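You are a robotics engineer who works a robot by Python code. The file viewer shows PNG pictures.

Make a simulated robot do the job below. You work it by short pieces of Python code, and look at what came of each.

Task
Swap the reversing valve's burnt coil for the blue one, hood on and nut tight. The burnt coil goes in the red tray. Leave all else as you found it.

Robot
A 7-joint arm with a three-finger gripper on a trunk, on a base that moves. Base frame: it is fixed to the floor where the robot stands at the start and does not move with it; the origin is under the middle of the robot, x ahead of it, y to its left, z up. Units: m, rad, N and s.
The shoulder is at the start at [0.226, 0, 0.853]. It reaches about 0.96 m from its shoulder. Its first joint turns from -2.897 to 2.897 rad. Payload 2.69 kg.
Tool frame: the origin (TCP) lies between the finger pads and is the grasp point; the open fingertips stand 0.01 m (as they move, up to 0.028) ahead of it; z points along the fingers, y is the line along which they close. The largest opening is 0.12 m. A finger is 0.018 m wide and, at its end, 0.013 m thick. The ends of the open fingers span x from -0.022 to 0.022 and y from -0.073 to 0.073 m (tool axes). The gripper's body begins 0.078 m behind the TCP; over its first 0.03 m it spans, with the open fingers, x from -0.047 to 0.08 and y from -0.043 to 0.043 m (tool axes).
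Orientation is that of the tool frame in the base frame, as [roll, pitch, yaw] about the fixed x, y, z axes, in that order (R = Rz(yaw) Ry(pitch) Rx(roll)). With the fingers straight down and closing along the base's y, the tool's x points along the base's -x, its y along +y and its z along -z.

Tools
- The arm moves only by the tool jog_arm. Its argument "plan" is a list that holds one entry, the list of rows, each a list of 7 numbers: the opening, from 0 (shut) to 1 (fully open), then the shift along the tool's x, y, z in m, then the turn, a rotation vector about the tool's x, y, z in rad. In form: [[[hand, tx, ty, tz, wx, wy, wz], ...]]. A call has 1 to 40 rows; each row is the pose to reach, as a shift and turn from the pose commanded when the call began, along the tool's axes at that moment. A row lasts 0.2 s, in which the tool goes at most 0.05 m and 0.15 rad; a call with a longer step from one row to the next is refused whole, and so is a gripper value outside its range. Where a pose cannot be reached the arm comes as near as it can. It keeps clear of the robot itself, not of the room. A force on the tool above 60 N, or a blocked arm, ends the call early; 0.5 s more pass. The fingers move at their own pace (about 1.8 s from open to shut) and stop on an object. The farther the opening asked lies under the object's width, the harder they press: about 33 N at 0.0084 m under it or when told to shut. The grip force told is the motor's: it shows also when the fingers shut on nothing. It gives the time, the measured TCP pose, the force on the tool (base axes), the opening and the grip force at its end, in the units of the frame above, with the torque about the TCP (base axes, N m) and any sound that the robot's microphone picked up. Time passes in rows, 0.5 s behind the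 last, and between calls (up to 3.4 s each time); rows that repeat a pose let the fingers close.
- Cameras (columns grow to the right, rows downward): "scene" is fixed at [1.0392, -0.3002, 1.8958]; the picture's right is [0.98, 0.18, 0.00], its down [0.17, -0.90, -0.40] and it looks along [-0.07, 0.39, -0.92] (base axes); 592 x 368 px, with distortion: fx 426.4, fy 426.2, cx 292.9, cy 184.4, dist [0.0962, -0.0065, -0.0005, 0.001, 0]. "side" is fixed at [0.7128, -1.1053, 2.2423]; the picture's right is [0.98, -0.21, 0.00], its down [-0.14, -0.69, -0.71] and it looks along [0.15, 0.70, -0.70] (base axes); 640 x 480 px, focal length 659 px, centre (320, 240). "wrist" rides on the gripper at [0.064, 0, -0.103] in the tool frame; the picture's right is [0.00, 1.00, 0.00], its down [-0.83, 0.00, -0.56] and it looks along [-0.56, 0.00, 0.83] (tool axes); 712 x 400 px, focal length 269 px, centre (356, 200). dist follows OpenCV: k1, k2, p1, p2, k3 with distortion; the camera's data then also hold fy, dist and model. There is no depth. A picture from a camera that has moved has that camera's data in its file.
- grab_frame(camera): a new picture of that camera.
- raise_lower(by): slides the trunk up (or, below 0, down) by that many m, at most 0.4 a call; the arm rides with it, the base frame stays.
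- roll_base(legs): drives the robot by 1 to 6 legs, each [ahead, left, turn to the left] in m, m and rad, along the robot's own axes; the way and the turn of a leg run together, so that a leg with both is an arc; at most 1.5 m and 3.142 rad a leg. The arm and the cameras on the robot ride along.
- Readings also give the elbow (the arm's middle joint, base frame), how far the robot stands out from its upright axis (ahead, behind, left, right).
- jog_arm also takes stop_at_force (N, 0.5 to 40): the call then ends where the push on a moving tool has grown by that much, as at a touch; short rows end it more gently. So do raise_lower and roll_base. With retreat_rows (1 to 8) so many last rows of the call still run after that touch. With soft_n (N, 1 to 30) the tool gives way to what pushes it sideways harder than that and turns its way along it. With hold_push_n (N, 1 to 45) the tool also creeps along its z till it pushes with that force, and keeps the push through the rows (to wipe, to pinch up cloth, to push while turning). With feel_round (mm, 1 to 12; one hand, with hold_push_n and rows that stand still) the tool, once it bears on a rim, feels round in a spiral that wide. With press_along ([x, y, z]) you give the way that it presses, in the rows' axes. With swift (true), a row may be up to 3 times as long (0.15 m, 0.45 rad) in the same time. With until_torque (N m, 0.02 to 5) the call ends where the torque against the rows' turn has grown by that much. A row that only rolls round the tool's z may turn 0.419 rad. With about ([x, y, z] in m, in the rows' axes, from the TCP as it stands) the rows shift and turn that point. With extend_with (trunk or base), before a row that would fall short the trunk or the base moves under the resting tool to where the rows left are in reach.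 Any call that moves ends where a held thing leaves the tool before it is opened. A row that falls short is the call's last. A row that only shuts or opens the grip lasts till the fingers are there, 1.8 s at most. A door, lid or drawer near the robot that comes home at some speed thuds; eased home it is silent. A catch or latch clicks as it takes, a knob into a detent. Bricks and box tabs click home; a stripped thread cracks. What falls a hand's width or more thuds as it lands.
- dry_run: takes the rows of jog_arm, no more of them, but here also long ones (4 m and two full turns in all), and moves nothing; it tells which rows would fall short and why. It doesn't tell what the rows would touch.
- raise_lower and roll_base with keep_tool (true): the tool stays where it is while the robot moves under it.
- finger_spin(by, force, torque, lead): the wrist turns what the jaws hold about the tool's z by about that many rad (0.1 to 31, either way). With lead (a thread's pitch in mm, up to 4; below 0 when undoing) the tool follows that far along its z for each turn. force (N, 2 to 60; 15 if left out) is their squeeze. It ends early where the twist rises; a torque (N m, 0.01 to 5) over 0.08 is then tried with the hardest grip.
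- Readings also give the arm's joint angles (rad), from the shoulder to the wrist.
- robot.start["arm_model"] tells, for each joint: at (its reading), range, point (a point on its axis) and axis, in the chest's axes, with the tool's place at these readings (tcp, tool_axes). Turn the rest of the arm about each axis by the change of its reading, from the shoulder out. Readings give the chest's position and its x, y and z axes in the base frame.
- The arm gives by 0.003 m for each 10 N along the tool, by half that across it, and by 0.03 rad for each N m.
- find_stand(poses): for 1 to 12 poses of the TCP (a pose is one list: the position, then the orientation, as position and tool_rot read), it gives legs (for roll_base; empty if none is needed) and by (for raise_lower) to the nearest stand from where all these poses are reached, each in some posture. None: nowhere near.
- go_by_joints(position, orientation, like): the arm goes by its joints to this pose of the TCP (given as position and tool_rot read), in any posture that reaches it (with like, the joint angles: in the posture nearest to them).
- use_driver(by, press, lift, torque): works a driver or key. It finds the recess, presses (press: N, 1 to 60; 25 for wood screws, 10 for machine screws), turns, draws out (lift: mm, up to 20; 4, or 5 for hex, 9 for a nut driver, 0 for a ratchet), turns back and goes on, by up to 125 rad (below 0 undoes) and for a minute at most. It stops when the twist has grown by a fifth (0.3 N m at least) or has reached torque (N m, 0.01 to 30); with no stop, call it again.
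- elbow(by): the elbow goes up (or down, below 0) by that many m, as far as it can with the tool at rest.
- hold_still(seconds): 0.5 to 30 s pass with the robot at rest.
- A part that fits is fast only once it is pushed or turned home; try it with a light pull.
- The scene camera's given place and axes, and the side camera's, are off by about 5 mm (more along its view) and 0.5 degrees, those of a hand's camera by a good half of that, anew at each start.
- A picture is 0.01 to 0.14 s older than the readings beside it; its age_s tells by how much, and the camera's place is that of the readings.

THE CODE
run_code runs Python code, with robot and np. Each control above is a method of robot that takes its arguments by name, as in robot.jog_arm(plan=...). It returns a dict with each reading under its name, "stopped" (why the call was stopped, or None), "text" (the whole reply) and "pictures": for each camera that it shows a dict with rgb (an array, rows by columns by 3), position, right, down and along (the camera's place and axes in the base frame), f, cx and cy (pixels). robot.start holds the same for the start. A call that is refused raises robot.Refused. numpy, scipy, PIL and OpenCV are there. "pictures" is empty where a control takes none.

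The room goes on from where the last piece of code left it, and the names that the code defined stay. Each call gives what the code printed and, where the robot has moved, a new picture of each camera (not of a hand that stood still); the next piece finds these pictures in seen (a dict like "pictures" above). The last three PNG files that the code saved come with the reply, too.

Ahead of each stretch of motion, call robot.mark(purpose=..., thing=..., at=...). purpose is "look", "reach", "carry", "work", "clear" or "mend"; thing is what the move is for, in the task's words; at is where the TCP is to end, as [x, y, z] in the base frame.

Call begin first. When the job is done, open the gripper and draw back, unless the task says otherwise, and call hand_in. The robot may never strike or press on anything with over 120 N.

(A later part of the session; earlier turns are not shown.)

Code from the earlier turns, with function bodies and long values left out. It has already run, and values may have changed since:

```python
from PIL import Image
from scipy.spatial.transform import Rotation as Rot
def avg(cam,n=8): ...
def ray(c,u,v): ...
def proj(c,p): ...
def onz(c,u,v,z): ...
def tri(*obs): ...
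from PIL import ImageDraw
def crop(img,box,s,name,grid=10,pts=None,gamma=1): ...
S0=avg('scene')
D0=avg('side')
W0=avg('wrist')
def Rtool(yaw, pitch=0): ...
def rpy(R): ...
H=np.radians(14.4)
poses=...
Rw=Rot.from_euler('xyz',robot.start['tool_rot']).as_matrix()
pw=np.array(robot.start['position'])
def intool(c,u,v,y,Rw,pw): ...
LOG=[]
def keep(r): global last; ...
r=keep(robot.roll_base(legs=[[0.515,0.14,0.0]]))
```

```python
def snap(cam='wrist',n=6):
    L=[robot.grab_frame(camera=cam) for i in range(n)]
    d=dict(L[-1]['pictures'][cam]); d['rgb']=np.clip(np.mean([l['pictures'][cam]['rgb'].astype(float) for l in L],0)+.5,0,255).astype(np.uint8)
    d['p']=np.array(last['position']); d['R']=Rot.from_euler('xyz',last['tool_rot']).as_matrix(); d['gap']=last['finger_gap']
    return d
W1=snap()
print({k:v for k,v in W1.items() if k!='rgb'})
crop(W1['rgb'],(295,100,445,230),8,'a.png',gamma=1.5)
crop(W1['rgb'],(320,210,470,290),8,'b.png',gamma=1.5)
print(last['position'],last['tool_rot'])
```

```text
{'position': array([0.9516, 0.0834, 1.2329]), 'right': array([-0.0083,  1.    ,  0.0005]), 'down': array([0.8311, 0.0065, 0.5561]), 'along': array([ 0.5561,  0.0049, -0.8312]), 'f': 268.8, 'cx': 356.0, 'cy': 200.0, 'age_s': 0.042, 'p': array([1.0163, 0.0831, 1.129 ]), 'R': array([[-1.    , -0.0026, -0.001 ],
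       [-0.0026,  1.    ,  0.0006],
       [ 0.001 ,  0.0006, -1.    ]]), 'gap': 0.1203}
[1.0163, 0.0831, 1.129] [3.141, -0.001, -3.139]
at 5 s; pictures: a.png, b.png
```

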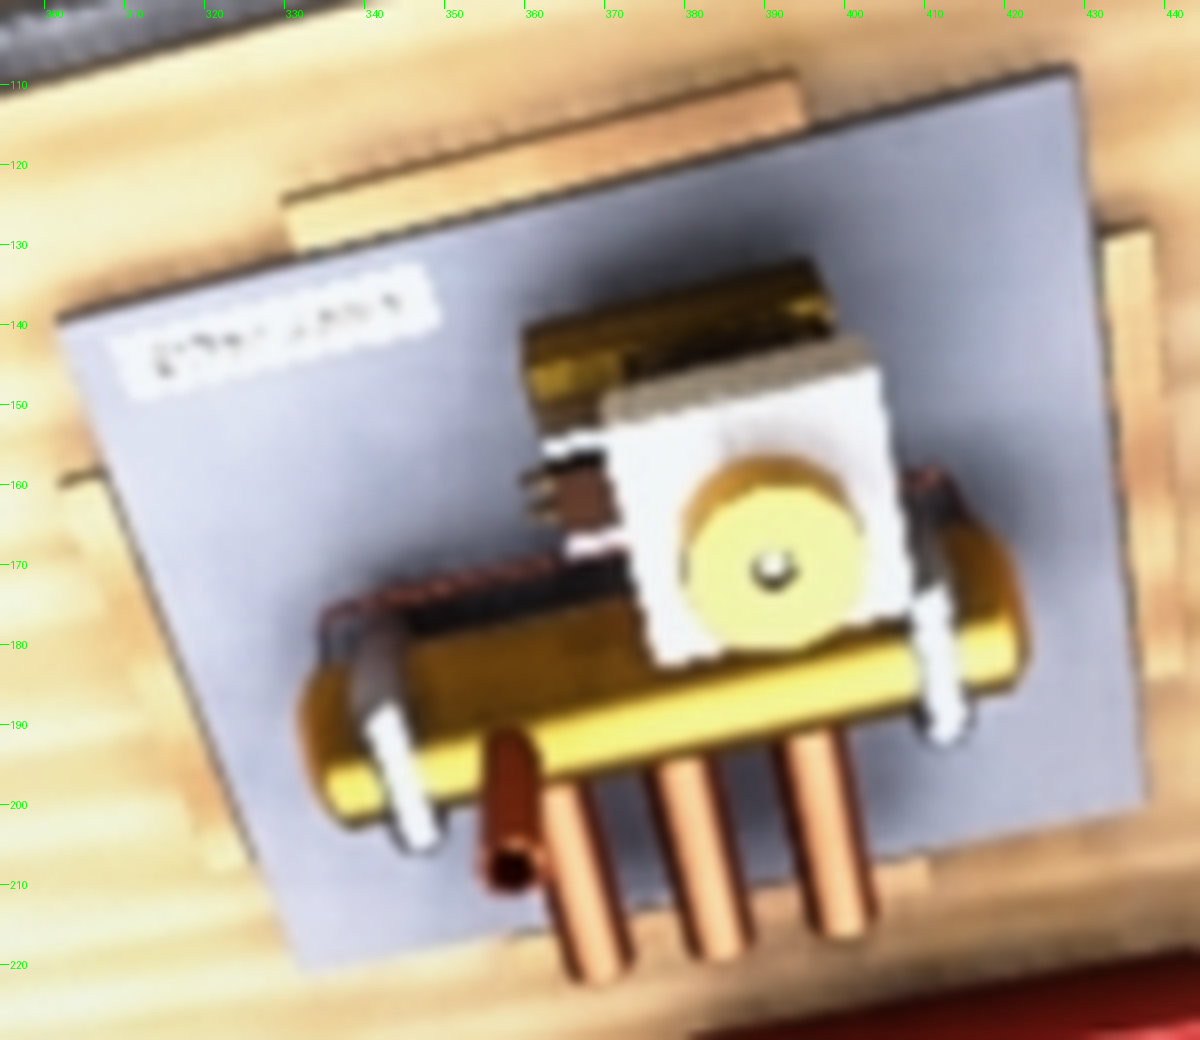

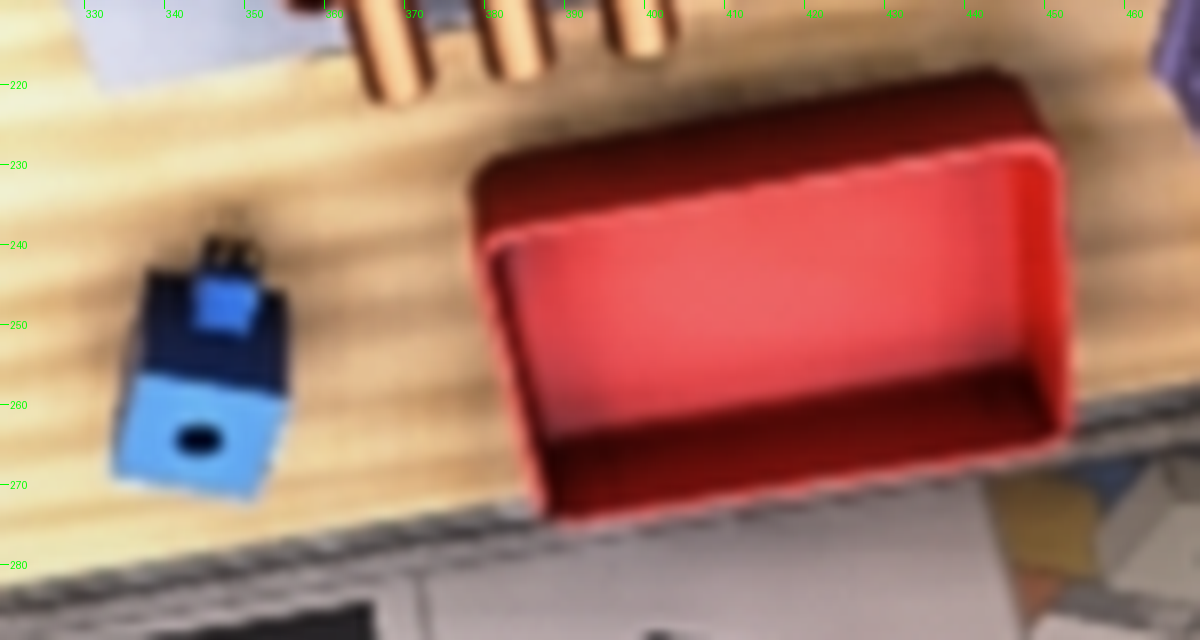

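```python
pts={'nut':((350.5,188.5),(363.8,250.0),(391.2,170.3)),
'plateFL':((329,177.5),(339,259.3),(429,108.5)),
'plateFR':((337.5,246),(371.3,303.5),(301.5,140)),
'plateBR':((400.3,242),(420.3,284.3),(332,221)),
'plateBL':((388,174),(386,241.7),(438,199.5)),
'bluehole':((437.3,236),(445.6,267),(344.3,264.3)),
'pipe':((374.7,209.5),(389.3,259),(358.3,208)),
'hoodFR':((342,200.5),(360.5,262),(370.3,152.3)),
'hoodFL':((340.3,183.7),(353.5,251.5),(404.3,145)),
'hoodBR':((359.3,199),(374.5,257),(376.5,183)),
'blue1':((432.5,226.3),(438.8,262.3),(355.7,259.3)),
'blue2':((446.5,232.3),(451.5,262.3),(351.3,272.3)),
'blue3':((442,245),(452.3,271.5),(333.3,269)),
'blue4':((427.8,238.5),(439.3,271.5),(336.5,256)),
}
for k,(a,b,c) in pts.items():
    print(k,*tri((S0,*a),(D0,*b),(W1,*c)), tri((S0,*a),(W1,*c))[0],tri((D0,*b),(W1,*c))[0])

def cur():
    return np.array(last['position']),Rot.from_euler('xyz',last['tool_rot']).as_matrix()
CMD={'p':None,'R':None}
def rows_to(way,p0=None,R0=None,vmax=0.04,wmax=0.13,g0=None,smooth=True):
    """way: list of (p,R,g); gives rows in the tool frame at the start"""
    if p0 is None: p0,R0=(CMD['p'],CMD['R'])
    if g0 is None: g0=CMD['g']
    rows=[];pa,Ra,ga=p0,R0,g0
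    for w in way:
        pb,Rb,gb=np.array(w[0],float),w[1],w[2]
        v=w[3] if len(w)>3 else vmax
        rv=Rot.from_matrix(Ra.T@Rb).as_rotvec()
        n=max(1,int(np.ceil(max(np.linalg.norm(pb-pa)/v,np.linalg.norm(rv)/wmax)-1e-6)))
        for i in range(1,n+1):
            t=i/n
            p=pa+(pb-pa)*t; R=Ra@Rot.from_rotvec(rv*t).as_matrix()
            rows.append([float(gb),*map(float,R0.T@(p-p0)),*map(float,Rot.from_matrix(R0.T@R).as_rotvec())])
        pa,Ra,ga=pb,Rb,gb
    return rows
def show(r):
    print('stopped',r['stopped'],'| t',r.get('time'),'p',r['position'],'rot',r['tool_rot'],'F',r['force'],'M',r['moment'],'gap',r['finger_gap'],'grip',r['grasp_force'],'q',r['joint angles'])
    ex=[l for l in r['text'].split('\n') if not l.startswith(('time','position','tool_rot','force:','moment','finger_gap','grasp_force','joint angles','elbow','trunk travel','robot x','stands out','chest'))]
    if ex: print('   ',ex)
def go(way,**kw):
    rk={k:kw.pop(k) for k in ('vmax','wmax') if k in kw}
    rows=rows_to(way,**rk)
    r=keep(robot.jog_arm(plan=[rows],**kw)); show(r)
    if r['stopped'] is None and not any(k in kw for k in('hold_push_n','soft_n')):
        CMD.update(p=np.array(way[-1][0],float),R=way[-1][1],g=way[-1][2])
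    else:
        p,R=cur(); CMD.update(p=p,R=R,g=way[-1][2])
    return r
def sync():
    p,R=cur(); CMD.update(p=p,R=R)
sync(); CMD['g']=1.0
def dry(way,**kw):
    print(robot.dry_run(plan=[rows_to(way,**kw)])['text'])
dry([([1.101,0.131,1.0],Rtool(H),0.45),([1.101,0.131,0.94],Rtool(H),0.45)])
dry([([1.101,0.131,1.0],Rtool(H+np.pi/2),0.45),([1.101,0.131,0.92],Rtool(H+np.pi/2),0.45)])
```

```text
nut [1.102  0.1272 0.935 ] [0.0023, 0.0055, 0.0039] [1.1047 0.1271 0.9357] [1.1    0.1267 0.9373]
plateFL [1.0478 0.1862 0.8486] [0.0011, 0.0066, 0.0056] [1.0497 0.1824 0.8592] [1.047  0.1856 0.8501]
plateFR [1.0958 0.0032 0.8502] [0.0021, 0.0062, 0.0046] [1.0989 0.0028 0.8509] [1.0946 0.0036 0.8515]
plateBR [1.2474 0.0417 0.8527] [0.0026, 0.0054, 0.0037] [1.2507 0.0418 0.8524] [1.2452 0.0419 0.8544]
plateBL [1.1991 0.2226 0.855 ] [0.0033, 0.0054, 0.0029] [1.2028 0.2236 0.8533] [1.1951 0.2202 0.8597]
bluehole [1.3259 0.0635 0.8836] [0.0038, 0.0056, 0.0028] [1.3306 0.0638 0.8816] [1.3221 0.0635 0.8858]
pipe [1.1655 0.0871 0.9266] [0.0034, 0.0064, 0.0039] [1.1695 0.0874 0.9256] [1.1624 0.0869 0.9294]
hoodFR [1.087  0.1014 0.915 ] [0.0029, 0.0055, 0.004] [1.0903 0.1015 0.9134] [1.0854 0.1019 0.9171]
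hoodFL [1.0768 0.1438 0.9167] [0.0021, 0.0048, 0.0033] [1.0792 0.1436 0.917 ] [1.0752 0.1434 0.9189]
hoodBR [1.1288 0.1107 0.9188] [0.0017, 0.0053, 0.0048] [1.1309 0.1105 0.921 ] [1.1277 0.111  0.92  ]
blue1 [1.3132 0.0852 0.8835] [0.0038, 0.0056, 0.0023] [1.3176 0.0857 0.8819] [1.3092 0.0844 0.886 ]
blue2 [1.3472 0.0766 0.8844] [0.0033, 0.0048, 0.0024] [1.3514 0.077  0.8826] [1.3439 0.0765 0.8863]
blue3 [1.3377 0.0427 0.8844] [0.0035, 0.0053, 0.0029] [1.3421 0.0429 0.8828] [1.3344 0.0429 0.8863]
blue4 [1.303  0.0508 0.8848] [0.004, 0.0063, 0.0026] [1.3072 0.0511 0.8844] [1.299  0.0499 0.8872]
every row is in reach
every row is in reach
at 5 s; pictures: scene, wrist, side
```

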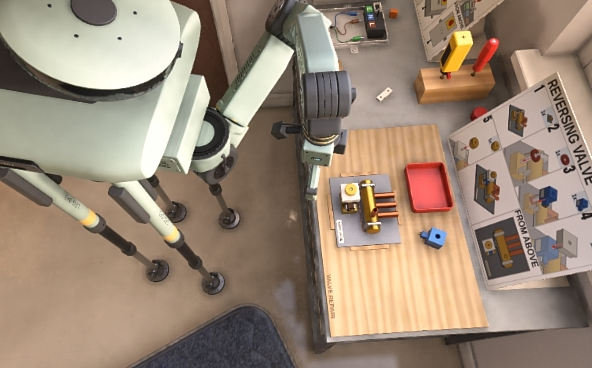

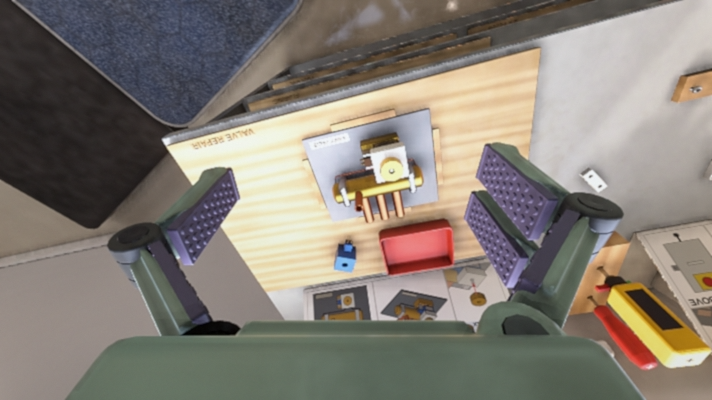

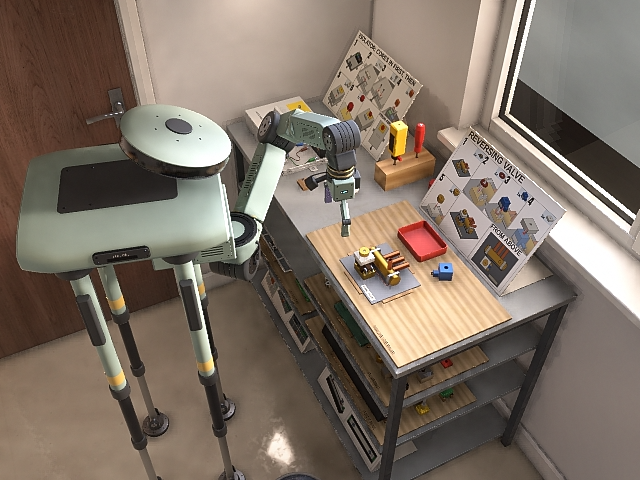

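```python
robot.mark(purpose='reach',thing='nut',at=[1.102,0.127,0.95])
r=go([([1.102,0.127,1.04],Rtool(H),0.38),([1.102,0.127,0.99],Rtool(H),0.38)],vmax=0.03)
W2=snap()
crop(W2['rgb'],(236,60,476,300),5,'a.png',gamma=1.3,grid=20)
```

```text
stopped None | t 7.1 p [1.1036, 0.1279, 0.9913] rot [3.14, 0.002, -2.888] F [-0.4, 0.4, 0.0] M [-0.01, -0.02, -0.02] gap 0.0452 grip 0.0 q [-1.101, 1.946, 1.052, 2.04, 0.988, 1.819, 1.778]
    ["joints allow a turn about the tool's z of: [1.222, -0.698]"]
at 7 s; pictures: scene, wrist, side, a.png
```

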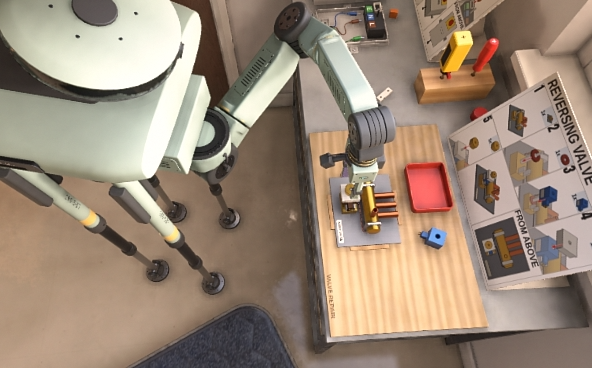

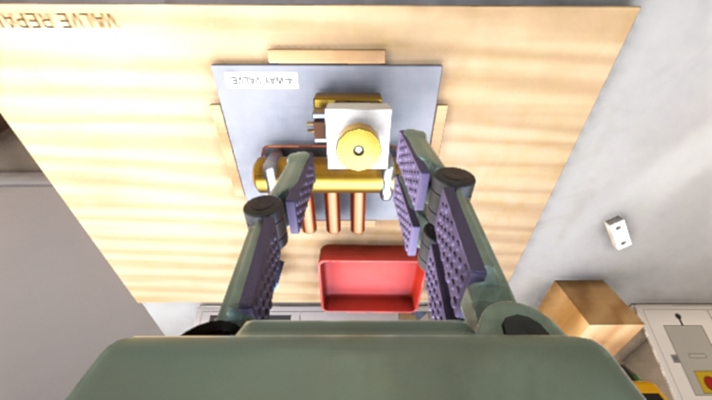

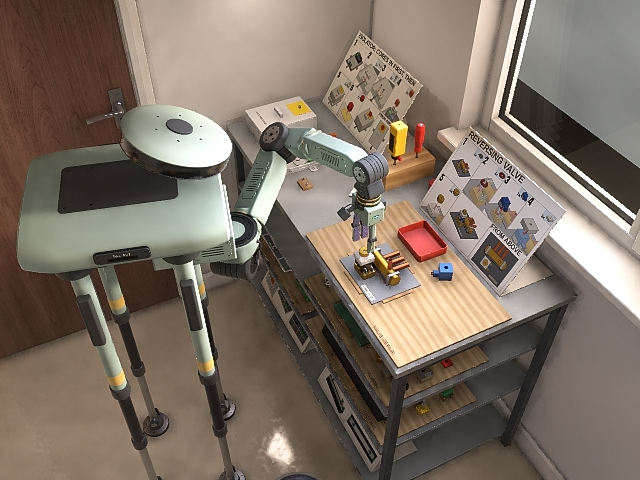

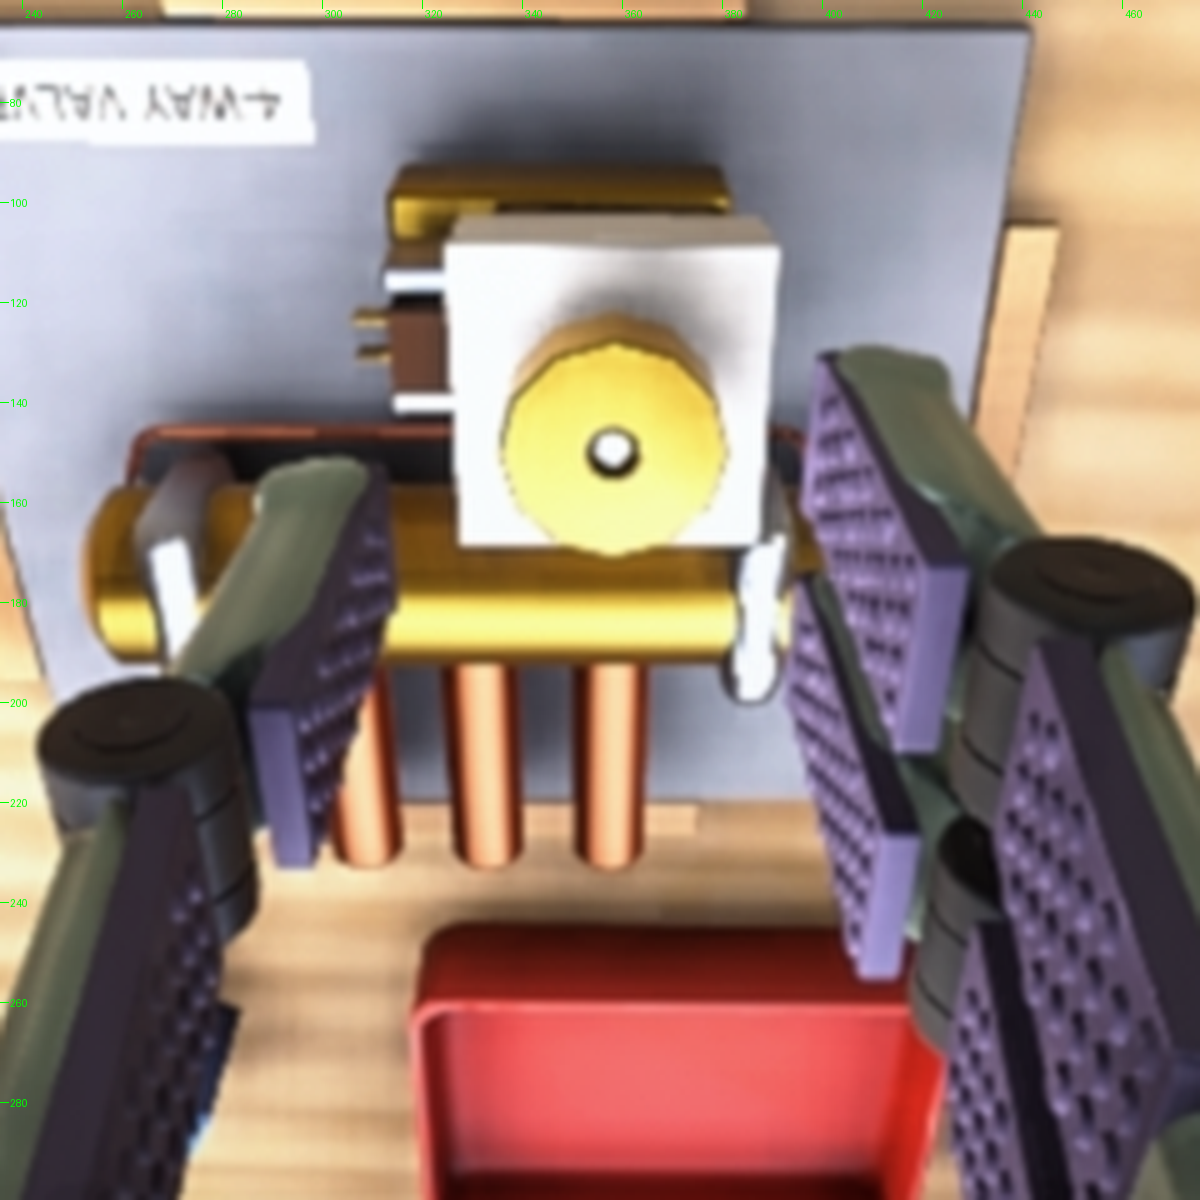

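```python
crop(W2['rgb'],(300,85,400,180),12,'a.png',gamma=1.5,grid=10)
crop(W2['rgb'],(275,140,335,245),11,'b.png',gamma=0.7,grid=10)
crop(W2['rgb'],(380,120,440,265),8,'c.png',gamma=0.7,grid=10)
for a in (0.6,1.0,1.57,2.2):
    print(a,robot.dry_run(plan=[[[0.38,0,0,0,0,0,-a]]])['text'])
```

```text
0.6 every row is in reach
1.0 every row is in reach
1.57 every row is in reach
2.2 every row is in reach
at 7 s; pictures: scene, wrist, side, a.png, b.png, c.png
```

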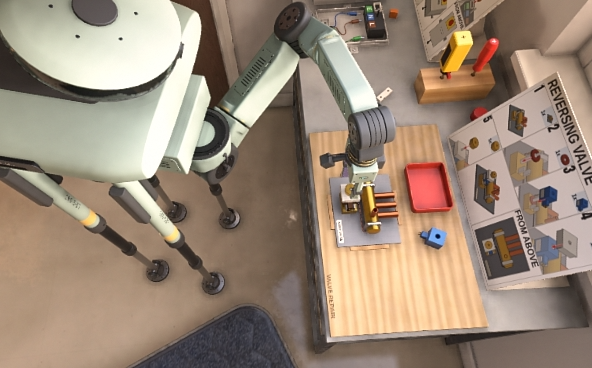

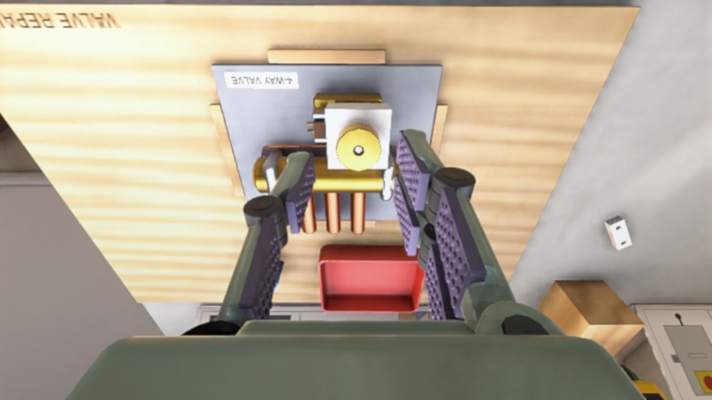

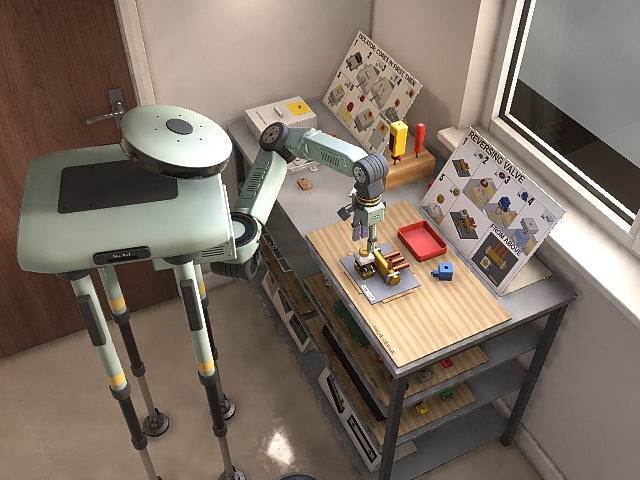

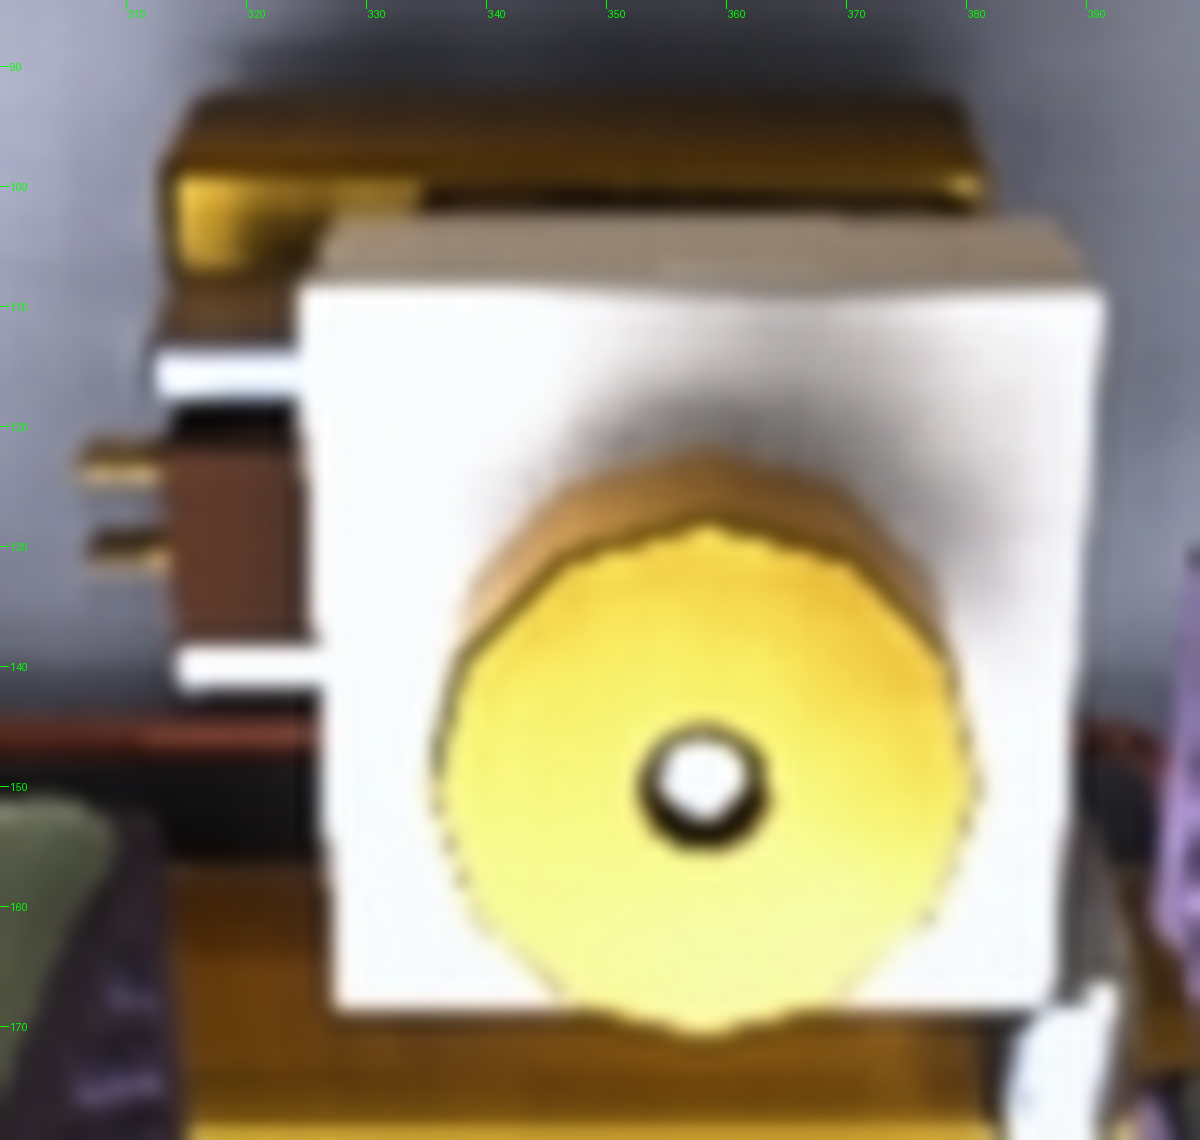

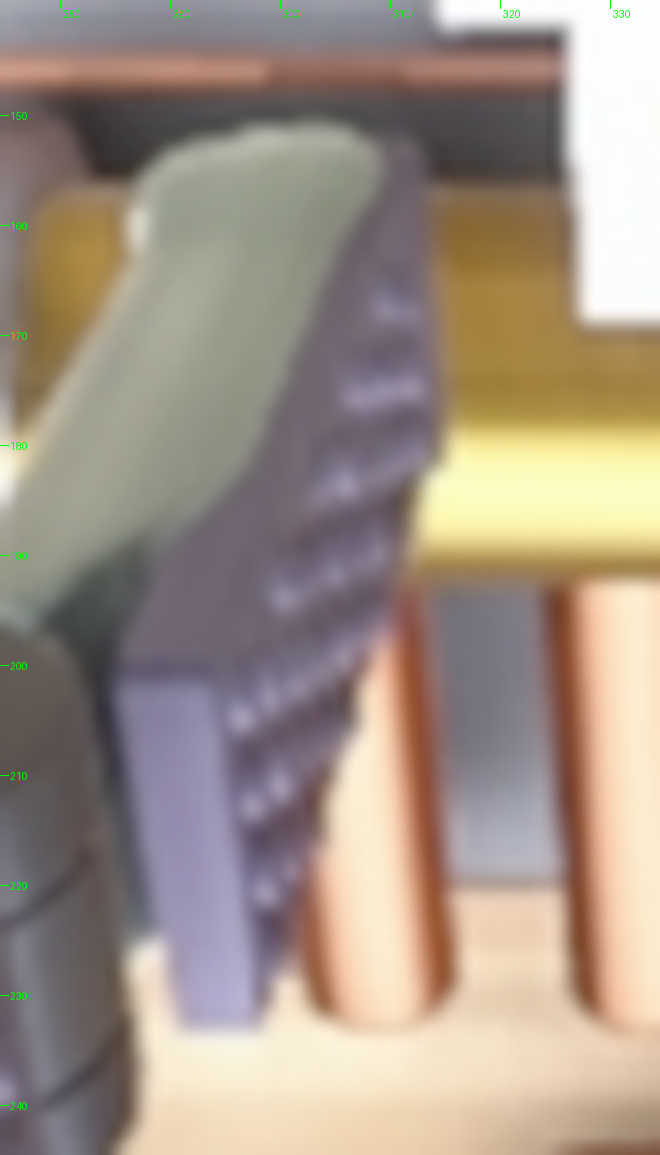

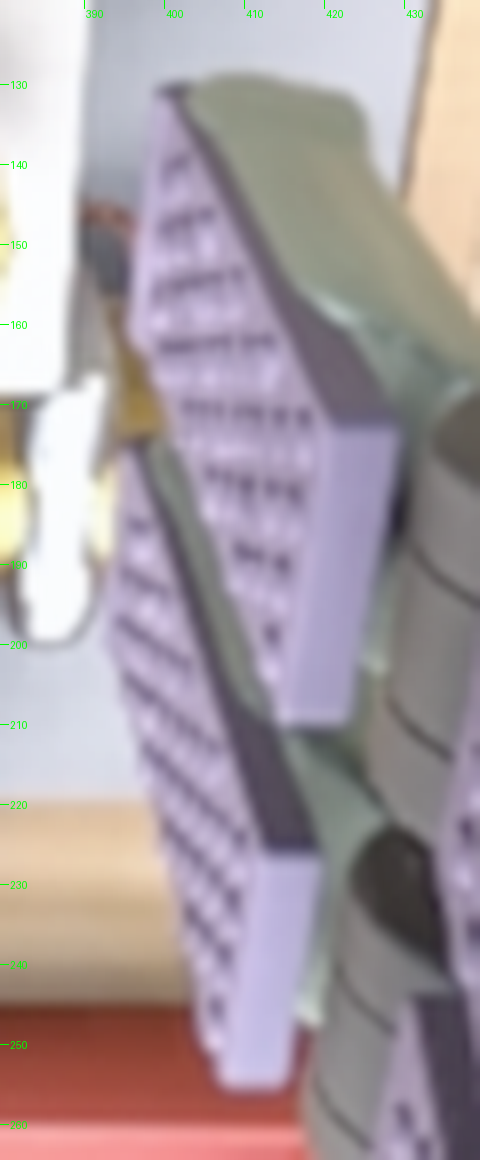

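```python
def tiles(img,cs,name,h=10,s=14,gamma=1,cols=4):
    n=len(cs);rows=(n+cols-1)//cols;T=(2*h+1)*s
    out=Image.new('RGB',(cols*(T+4),rows*(T+4)))
    pad=np.pad(img,((h+30,h+30),(h+30,h+30),(0,0)))
    for i,(u,v) in enumerate(cs):
        iu,iv=int(round(u)),int(round(v))
        a=pad[iv+30:iv+30+2*h+1,iu+30:iu+30+2*h+1]
        if gamma!=1:a=(255*(a/255.)**gamma).astype(np.uint8)
        im=Image.fromarray(a).resize((T,T),Image.BICUBIC);d=ImageDraw.Draw(im)
        X=(u-iu+h+.5)*s;Y=(v-iv+h+.5)*s
        for sg in(-1,1):
            d.line([(X+sg*5,Y),(X+sg*s,Y)],fill=(255,0,255));d.line([(X,Y+sg*5),(X,Y+sg*s)],fill=(255,0,255))
        d.text((3,3),'%.1f,%.1f'%(u,v),fill=(0,255,0))
        out.paste(im,((i%cols)*(T+4),(i//cols)*(T+4)))
    out.save(name)
tiles(W2['rgb'],[(211.5,64.5),(442,65.5),(640,7),(137,302),(268,49.5),(385,50.5),(358.1,150.2),(324.3,108.2),(391.6,108.8),(327.3,168.6),(387.5,168.3),(620,229)],'a.png',gamma=1.5)
tiles(W1['rgb'],[(301.5,140),(429,108.5),(540,47),(166,146),(267,292),(330,125),(393.5,109),(391.2,170.3),(370.3,152.3),(404.3,145),(376.5,183),(408.5,176)],'b.png',gamma=1.5)
```

```text
at 7 s; pictures: a.png, b.png
```

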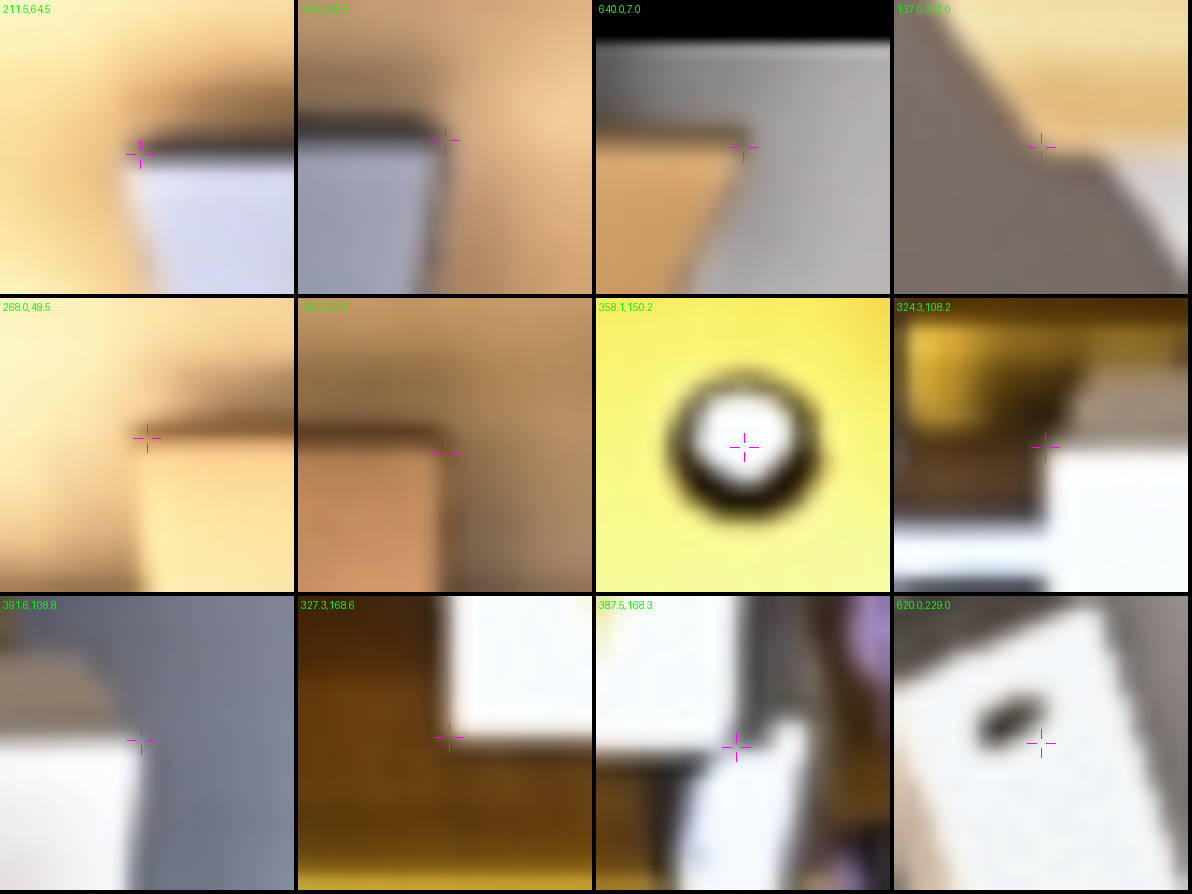

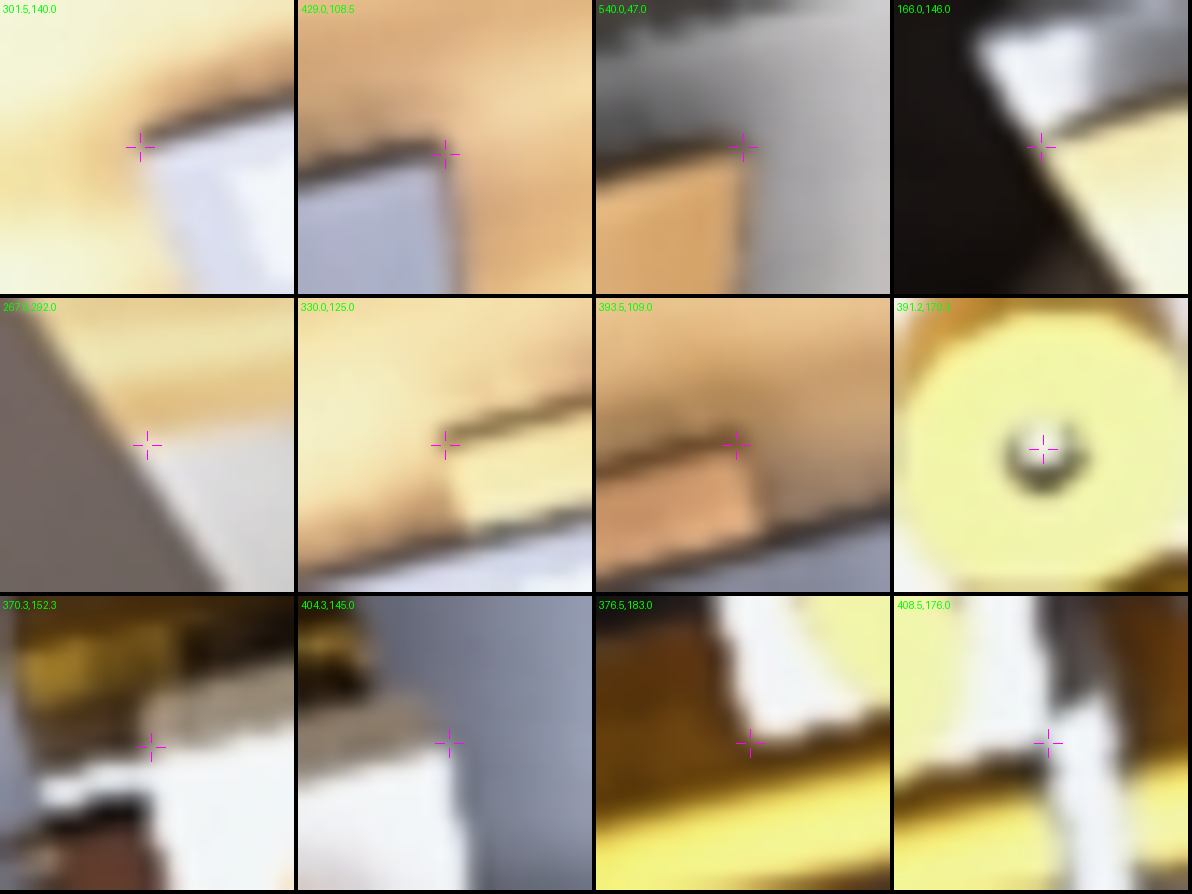

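```python
from scipy.optimize import least_squares
W0['p']=pw;W0['R']=Rw;W0['gap']=0.1203
V={'S':S0,'D':D0,'W0':W0,'W1':W1,'W2':W2}
OBS={
'nut':{'S':(350.5,188.5),'D':(363.8,250.0),'W1':(391.3,170.5),'W2':(358.1,150.2)},
'plateFL':{'S':(329,177.5),'D':(339,259.3),'W1':(428.7,108.7),'W2':(441.7,65.7)},
'plateFR':{'S':(337.5,246),'D':(371.3,303.5),'W1':(301.5,140.2),'W2':(210.7,65.0)},
'plateBR':{'S':(400.3,242),'D':(420.3,284.3),'W1':(332,221)},
'plateBL':{'S':(388,174),'D':(386,241.7),'W1':(438,199.5)},
'bluehole':{'S':(437.3,236),'D':(445.6,267),'W1':(344.3,264.3)},
'pipe':{'S':(374.7,209.5),'D':(389.3,259),'W1':(358.3,208)},
'hoodFR':{'S':(342,200.5),'D':(360.5,262),'W1':(370.1,152.5),'W2':(324.4,108.3)},
'hoodFL':{'S':(340.3,183.7),'D':(353.5,251.5),'W1':(404.2,145.2),'W2':(391.5,108.8)},
'hoodBR':{'S':(359.3,199),'D':(374.5,257),'W1':(376.5,183),'W2':(327.5,168.6)},
'hoodBL':{'W1':(408.7,176.2),'W2':(387.5,168.4)},
'blue1':{'S':(432.5,226.3),'D':(438.8,262.3),'W1':(355.7,259.3)},
'blue2':{'S':(446.5,232.3),'D':(451.5,262.3),'W1':(351.3,272.3)},
'blue3':{'S':(442,245),'D':(452.3,271.5),'W1':(333.3,269)},
'blue4':{'S':(427.8,238.5),'D':(439.3,271.5),'W1':(336.5,256)},
'boardFL':{'S':(309,132.7),'D':(305.5,233.7),'W1':(540.3,47.2),'W2':(640.7,6.8)},
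'boardFR':{'S':(330.3,336),'D':(398,366.3),'W1':(166.2,146)},
'boardBR':{'S':(487.5,326),'D':(511.3,317.3),'W1':(266,292.5),'W2':(137,302.7)},
'cleatR':{'W1':(329.8,125),'W2':(267.3,49.5)},
'cleatL':{'W1':(393.7,109),'W2':(384.8,50)},
}
PLANES=[['plateFL','plateFR','plateBR','plateBL'],['boardFL','boardFR','boardBR'],['hoodFR','hoodFL','hoodBR','hoodBL'],['blue1','blue2','blue3','blue4','bluehole'],['cleatR','cleatL']]
# finger corners: side, x-kind, tip/back
FING={'W0':[(-1,'+w',1,231,168),(-1,'-w',1,239.5,199),(-1,'+w',0,177.5,230),(-1,'-w',0,193.5,264.5),(1,'+b',1,485,144),(1,'+a',1,476,177),(1,'-a',1,471.5,192),(1,'-b',1,464,219),(1,'+b',0,547.5,199),(1,'+a',0,528,239.5),(1,'-a',0,519.5,258),(1,'-b',0,506,287)],
'W2':[(-1,'+w',1,312.5,152),(-1,'-w',1,315,181.5),(-1,'+w',0,294,201),(-1,'-w',0,298.5,233),(1,'+b',1,399,130.5),(1,'+a',1,395.5,162),(1,'-a',1,394.7,174),(1,'-b',1,392.5,200),(1,'+b',0,420.5,172.5),(1,'+a',0,414,210),(1,'-a',0,412,226),(1,'-b',0,406.5,255.7)]}
def corr(c,x,y=None):
    A=np.stack([c['right'],c['down'],c['along']],1)
    U,_,Vt=np.linalg.svd(A);A=U@Vt
    p=c['position']+A@x[:3];A=A@Rot.from_rotvec(x[3:6]).as_matrix()
    if y is not None:
        p=p+y[:3];A=Rot.from_rotvec(y[3:]).as_matrix()@A
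    d=dict(c);d.update(position=p,right=A[:,0],down=A[:,1],along=A[:,2]);return d
def bundle(verbose=True):
    global CAL,PT
    names=list(OBS);ws=[k for k in V if k[0]=='W'];fs=list(FING)
    X0=np.array([tri(*[(V[k],*uv) for k,uv in OBS[n].items()])[0] for n in names])
    def unpack(x):
        i=18;nw=x[i:i+6*len(ws)].reshape(-1,6);i+=6*len(ws)
        fp=x[i:i+7];i+=7;tz=x[i:i+len(fs)];i+=len(fs)
        return x[:6],x[6:12],x[12:18],nw,fp,tz,x[i:].reshape(-1,3)
    def res(x,info=None):
        cs,cd,cw,nw,fp,tz,X=unpack(x)
        C={'S':corr(S0,cs),'D':corr(D0,cd)}
        for j,k in enumerate(ws):C[k]=corr(V[k],cw,nw[j])
        R=[]
        for n,p in zip(names,X):
            for k,uv in OBS[n].items():
                e=proj(C[k],p)-uv;R+=list(e/(0.5 if k in'SD' else 0.4))
                if info is not None and np.abs(e).max()>0.9: info.append((n,k,e))
        for pl in PLANES:
            z=np.array([X[names.index(n),2] for n in pl]);R+=list((z-z.mean())/0.0003)
        for j,k in enumerate(fs):
            c=corr(V[k],cw)
            for sd,xk,tip,u,v in FING[k]:
                w=fp[0] if tip else fp[1]
                xx={'w':w,'a':fp[2]-w,'b':fp[2]+w}[xk[1]]*(1 if xk[0]=='+' else -1)
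                q=np.array([xx,sd*(V[k]['gap']/2+(fp[4] if tip else fp[5])),tz[j]-(0 if tip else fp[3])])
                e=proj(c,V[k]['p']+V[k]['R']@q)-(u,v);R+=list(e/0.7)
                if info is not None and np.abs(e).max()>1.2: info.append((k,xk,tip,e))
        R+=list((fp[:6]-[0.009,0.009,0.013,0.046,0,0])/[0.0005,0.0005,0.0005,0.01,0.001,0.001])
        R.append((tz[0]-0.01)/0.001)
        for c,sp,sr in((cs,0.005,0.009),(cd,0.005,0.009),(cw,0.0025,0.005)):
            R+=list(c[:3]/sp)+list(c[3:]/sr)
        R+=list((nw/np.array([.0004]*3+[.001]*3)).ravel());R.append(fp[6])
        return np.array(R)
    x0=np.concatenate([np.zeros(18+6*len(ws)),[0.009,0.009,0.013,0.046,0,0,0],[0.01]+[0.025]*(len(fs)-1),X0.ravel()])
    s=least_squares(res,x0,x_scale=0.001,loss='soft_l1',f_scale=2)
    cs,cd,cw,nw,fp,tz,X=unpack(s.x);info=[];res(s.x,info)
    cov=np.linalg.inv(s.jac.T@s.jac);sd=np.sqrt(np.diag(cov));sX=unpack(sd)[-1]
    CAL={'scene':cs,'side':cd,'wrist':cw};PT=dict(zip(names,X))
    if verbose:
        print('cost',s.cost,len(s.fun));print(CAL,'sd',sd[12:18]);print('fp',fp,'tipz',dict(zip(fs,tz)),unpack(sd)[5])
        for n,p,q in zip(names,X,sX):print(n,p,q)
        for i in info:print(i)
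bundle()
```

```text
cost 53.72455994966029 240
{'scene': array([ 0.0009, -0.0024,  0.0057,  0.0015,  0.0006,  0.0027]), 'side': array([ 0.0008, -0.0015,  0.0033,  0.002 ,  0.0034,  0.    ]), 'wrist': array([ 0.0004, -0.0002, -0.0038,  0.0022,  0.0005,  0.0022])} sd [0.0003 0.0006 0.001  0.0023 0.0022 0.0013]
fp [ 0.0088  0.0085  0.0129  0.0458 -0.0002  0.0013 -0.    ] tipz {'W0': np.float64(0.010178849507459092), 'W2': np.float64(0.026958344672240325)} [0.001 0.001]
nut [1.1044 0.1297 0.9367] [0.001  0.0005 0.0023]
plateFL [1.0496 0.1864 0.8552] [0.0007 0.0007 0.0018]
plateFR [1.0967 0.0045 0.8553] [0.0008 0.0008 0.0018]
plateBR [1.2487 0.0435 0.8552] [0.0014 0.0009 0.0018]
plateBL [1.2017 0.2259 0.8552] [0.0012 0.0011 0.0018]
bluehole [1.3275 0.0652 0.8856] [0.0015 0.001  0.0018]
pipe [1.1677 0.0892 0.9285] [0.0013 0.0007 0.0021]
hoodFR [1.0888 0.103  0.9192] [0.0008 0.0005 0.0019]
hoodFL [1.0782 0.1455 0.9193] [0.0007 0.0005 0.0019]
hoodBR [1.1316 0.1136 0.9193] [0.001  0.0005 0.0019]
hoodBL [1.1204 0.1565 0.9193] [0.001  0.0006 0.0019]
blue1 [1.3147 0.0867 0.8856] [0.0015 0.001  0.0018]
blue2 [1.3492 0.0784 0.8856] [0.0016 0.001  0.0018]
blue3 [1.3398 0.0445 0.8856] [0.0015 0.001  0.0018]
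blue4 [1.3054 0.0523 0.8857] [0.0015 0.0011 0.0018]
boardFL [0.9749 0.3161 0.85  ] [0.0008 0.0011 0.0016]
boardFR [ 1.1095 -0.2034  0.8499] [0.0011 0.0012 0.0016]
boardBR [ 1.4555 -0.1143  0.8501] [0.0018 0.0013 0.0016]
cleatR [1.0739 0.0479 0.8549] [0.0009 0.0008 0.0026]
cleatL [1.0507 0.138  0.8549] [0.0007 0.0006 0.0026]
('W0', '+w', 0, array([-2.751 ,  0.0149]))
('W0', '-w', 0, array([-2.0748,  0.2011]))
('W2', '+w', 1, array([1.5739, 1.0715]))
('W2', '-w', 1, array([1.6449, 0.1722]))
('W2', '+w', 0, array([ 1.6788, -0.1233]))
('W2', '-w', 0, array([1.9714, 0.6792]))
('W2', '-b', 0, array([ 1.3102, -0.4803]))
at 7 s; pictures: none, as the robot has not moved
```

```python
def cc(c,cam='wrist'): return corr(c,CAL[cam])
c=cc(W2)
for uv in [(358.3,127.7),(358,171),(335.5,150),(381,150)]: print(onz(c,*uv,0.9367))
pf=onz(c,358.3,127.7,0.9367)
for z in (0.919,0.922,0.925,0.928): print(z,proj(c,[pf[0],pf[1],z]))
pf=PT['hoodFR']
for z in (0.909,0.907,0.905): print(z,proj(c,[pf[0],pf[1],z]))
ST=np.array([1.1046,0.1297])
sync()
robot.mark(purpose='reach',thing='nut',at=[*ST,0.953])
r=go([([*ST,0.953],Rtool(H),0.34)],vmax=0.015)
W3=snap()
crop(W3['rgb'],(266,90,446,270),6,'a.png',gamma=1.3,grid=10)
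```

```text
[1.0902 0.1261 0.9367]
[1.1191 0.1336 0.9367]
[1.1081 0.1157 0.9367]
[1.1007 0.1441 0.9367]
0.919 [358.0248 118.9308]
0.922 [358.0682 120.3145]
0.925 [358.1129 121.7379]
0.928 [358.1588 123.2024]
0.909 [325.81   103.9959]
0.907 [326.071 103.249]
0.905 [326.3273 102.5153]
stopped None | t 8.0 p [1.1037, 0.1293, 0.9526] rot [3.14, 0.002, -2.888] F [0.3, 0.1, 0.4] M [-0.03, -0.01, 0.0] gap 0.0402 grip 0.0 q [-1.114, 1.894, 1.114, 2.114, 1.052, 1.768, 1.765]
    ["joints allow a turn about the tool's z of: [1.222, -1.047]"]
at 8 s; pictures: scene, wrist, side, a.png
```

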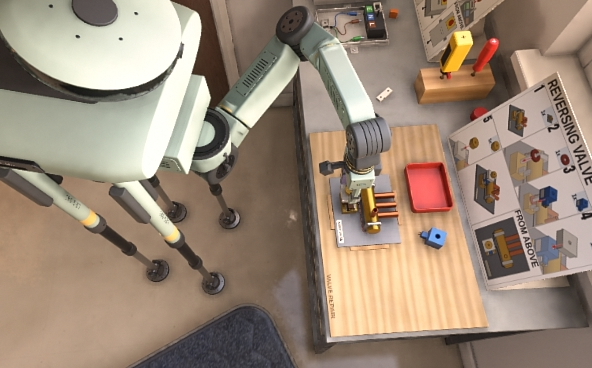

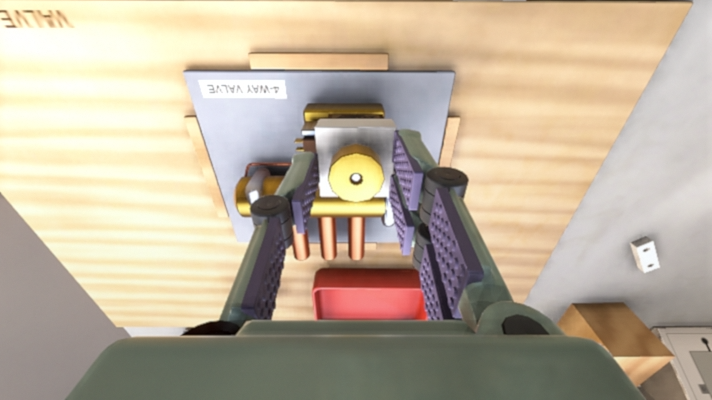

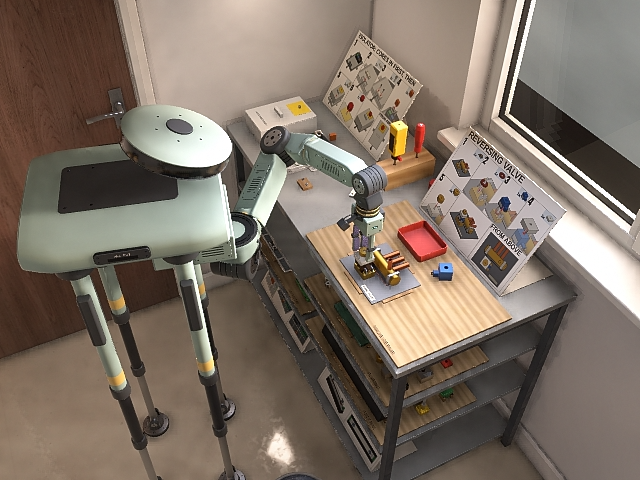

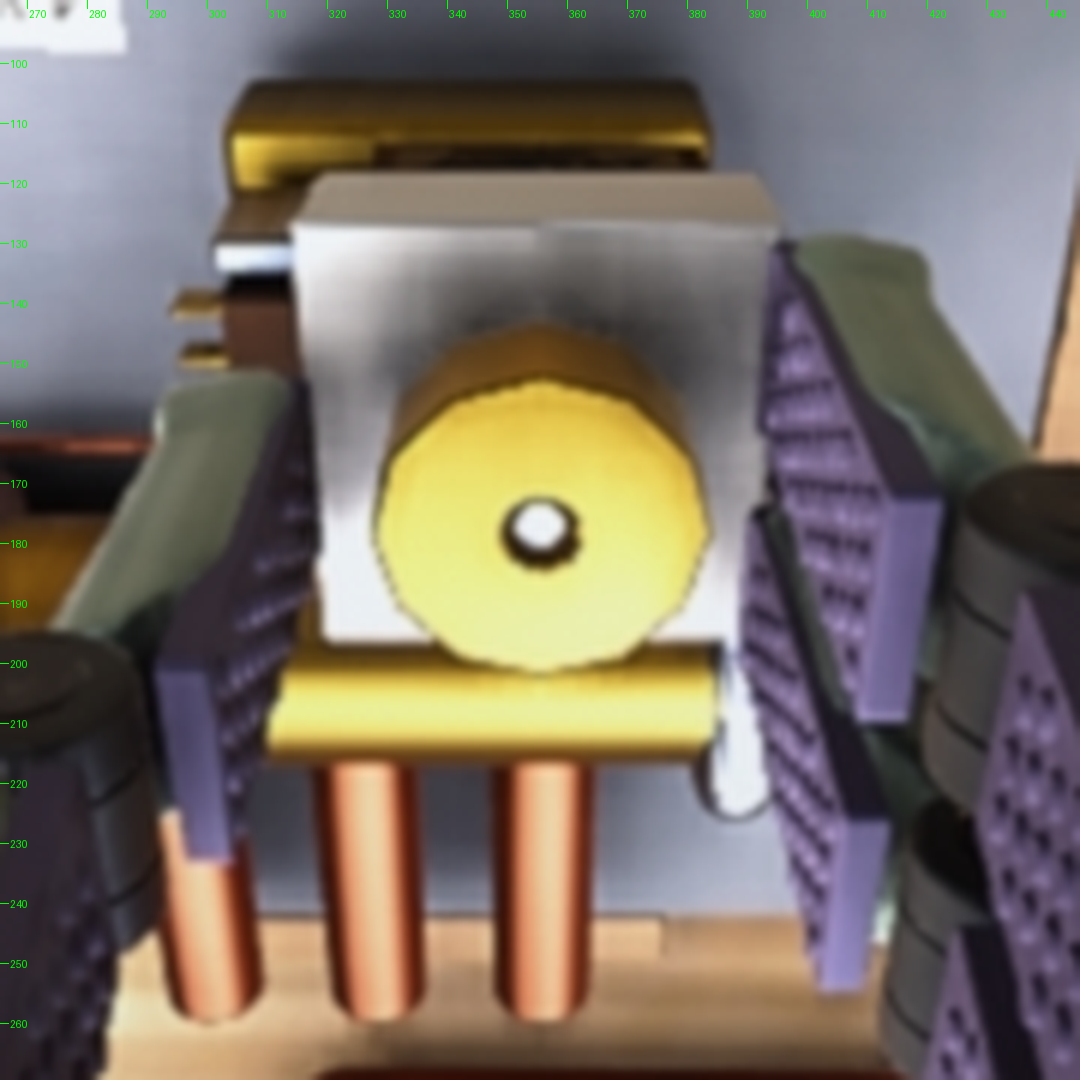

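```python
V['W3']=W3
g={'nut':(355.6,178.4),'hoodFR':(314,126.7),'hoodFL':(395.5,127),'hoodBR':(319.3,196.3),'plateFR':(183.5,70.5),'plateFL':(455,71.5),'cleatR':(249.5,53),'cleatL':(388,54),'boardFL':(692,2),'boardBR':(115,327)}
tiles(W3['rgb'],list(g.values()),'a.png',gamma=1.3)
```

```text
at 8 s; pictures: a.png
```

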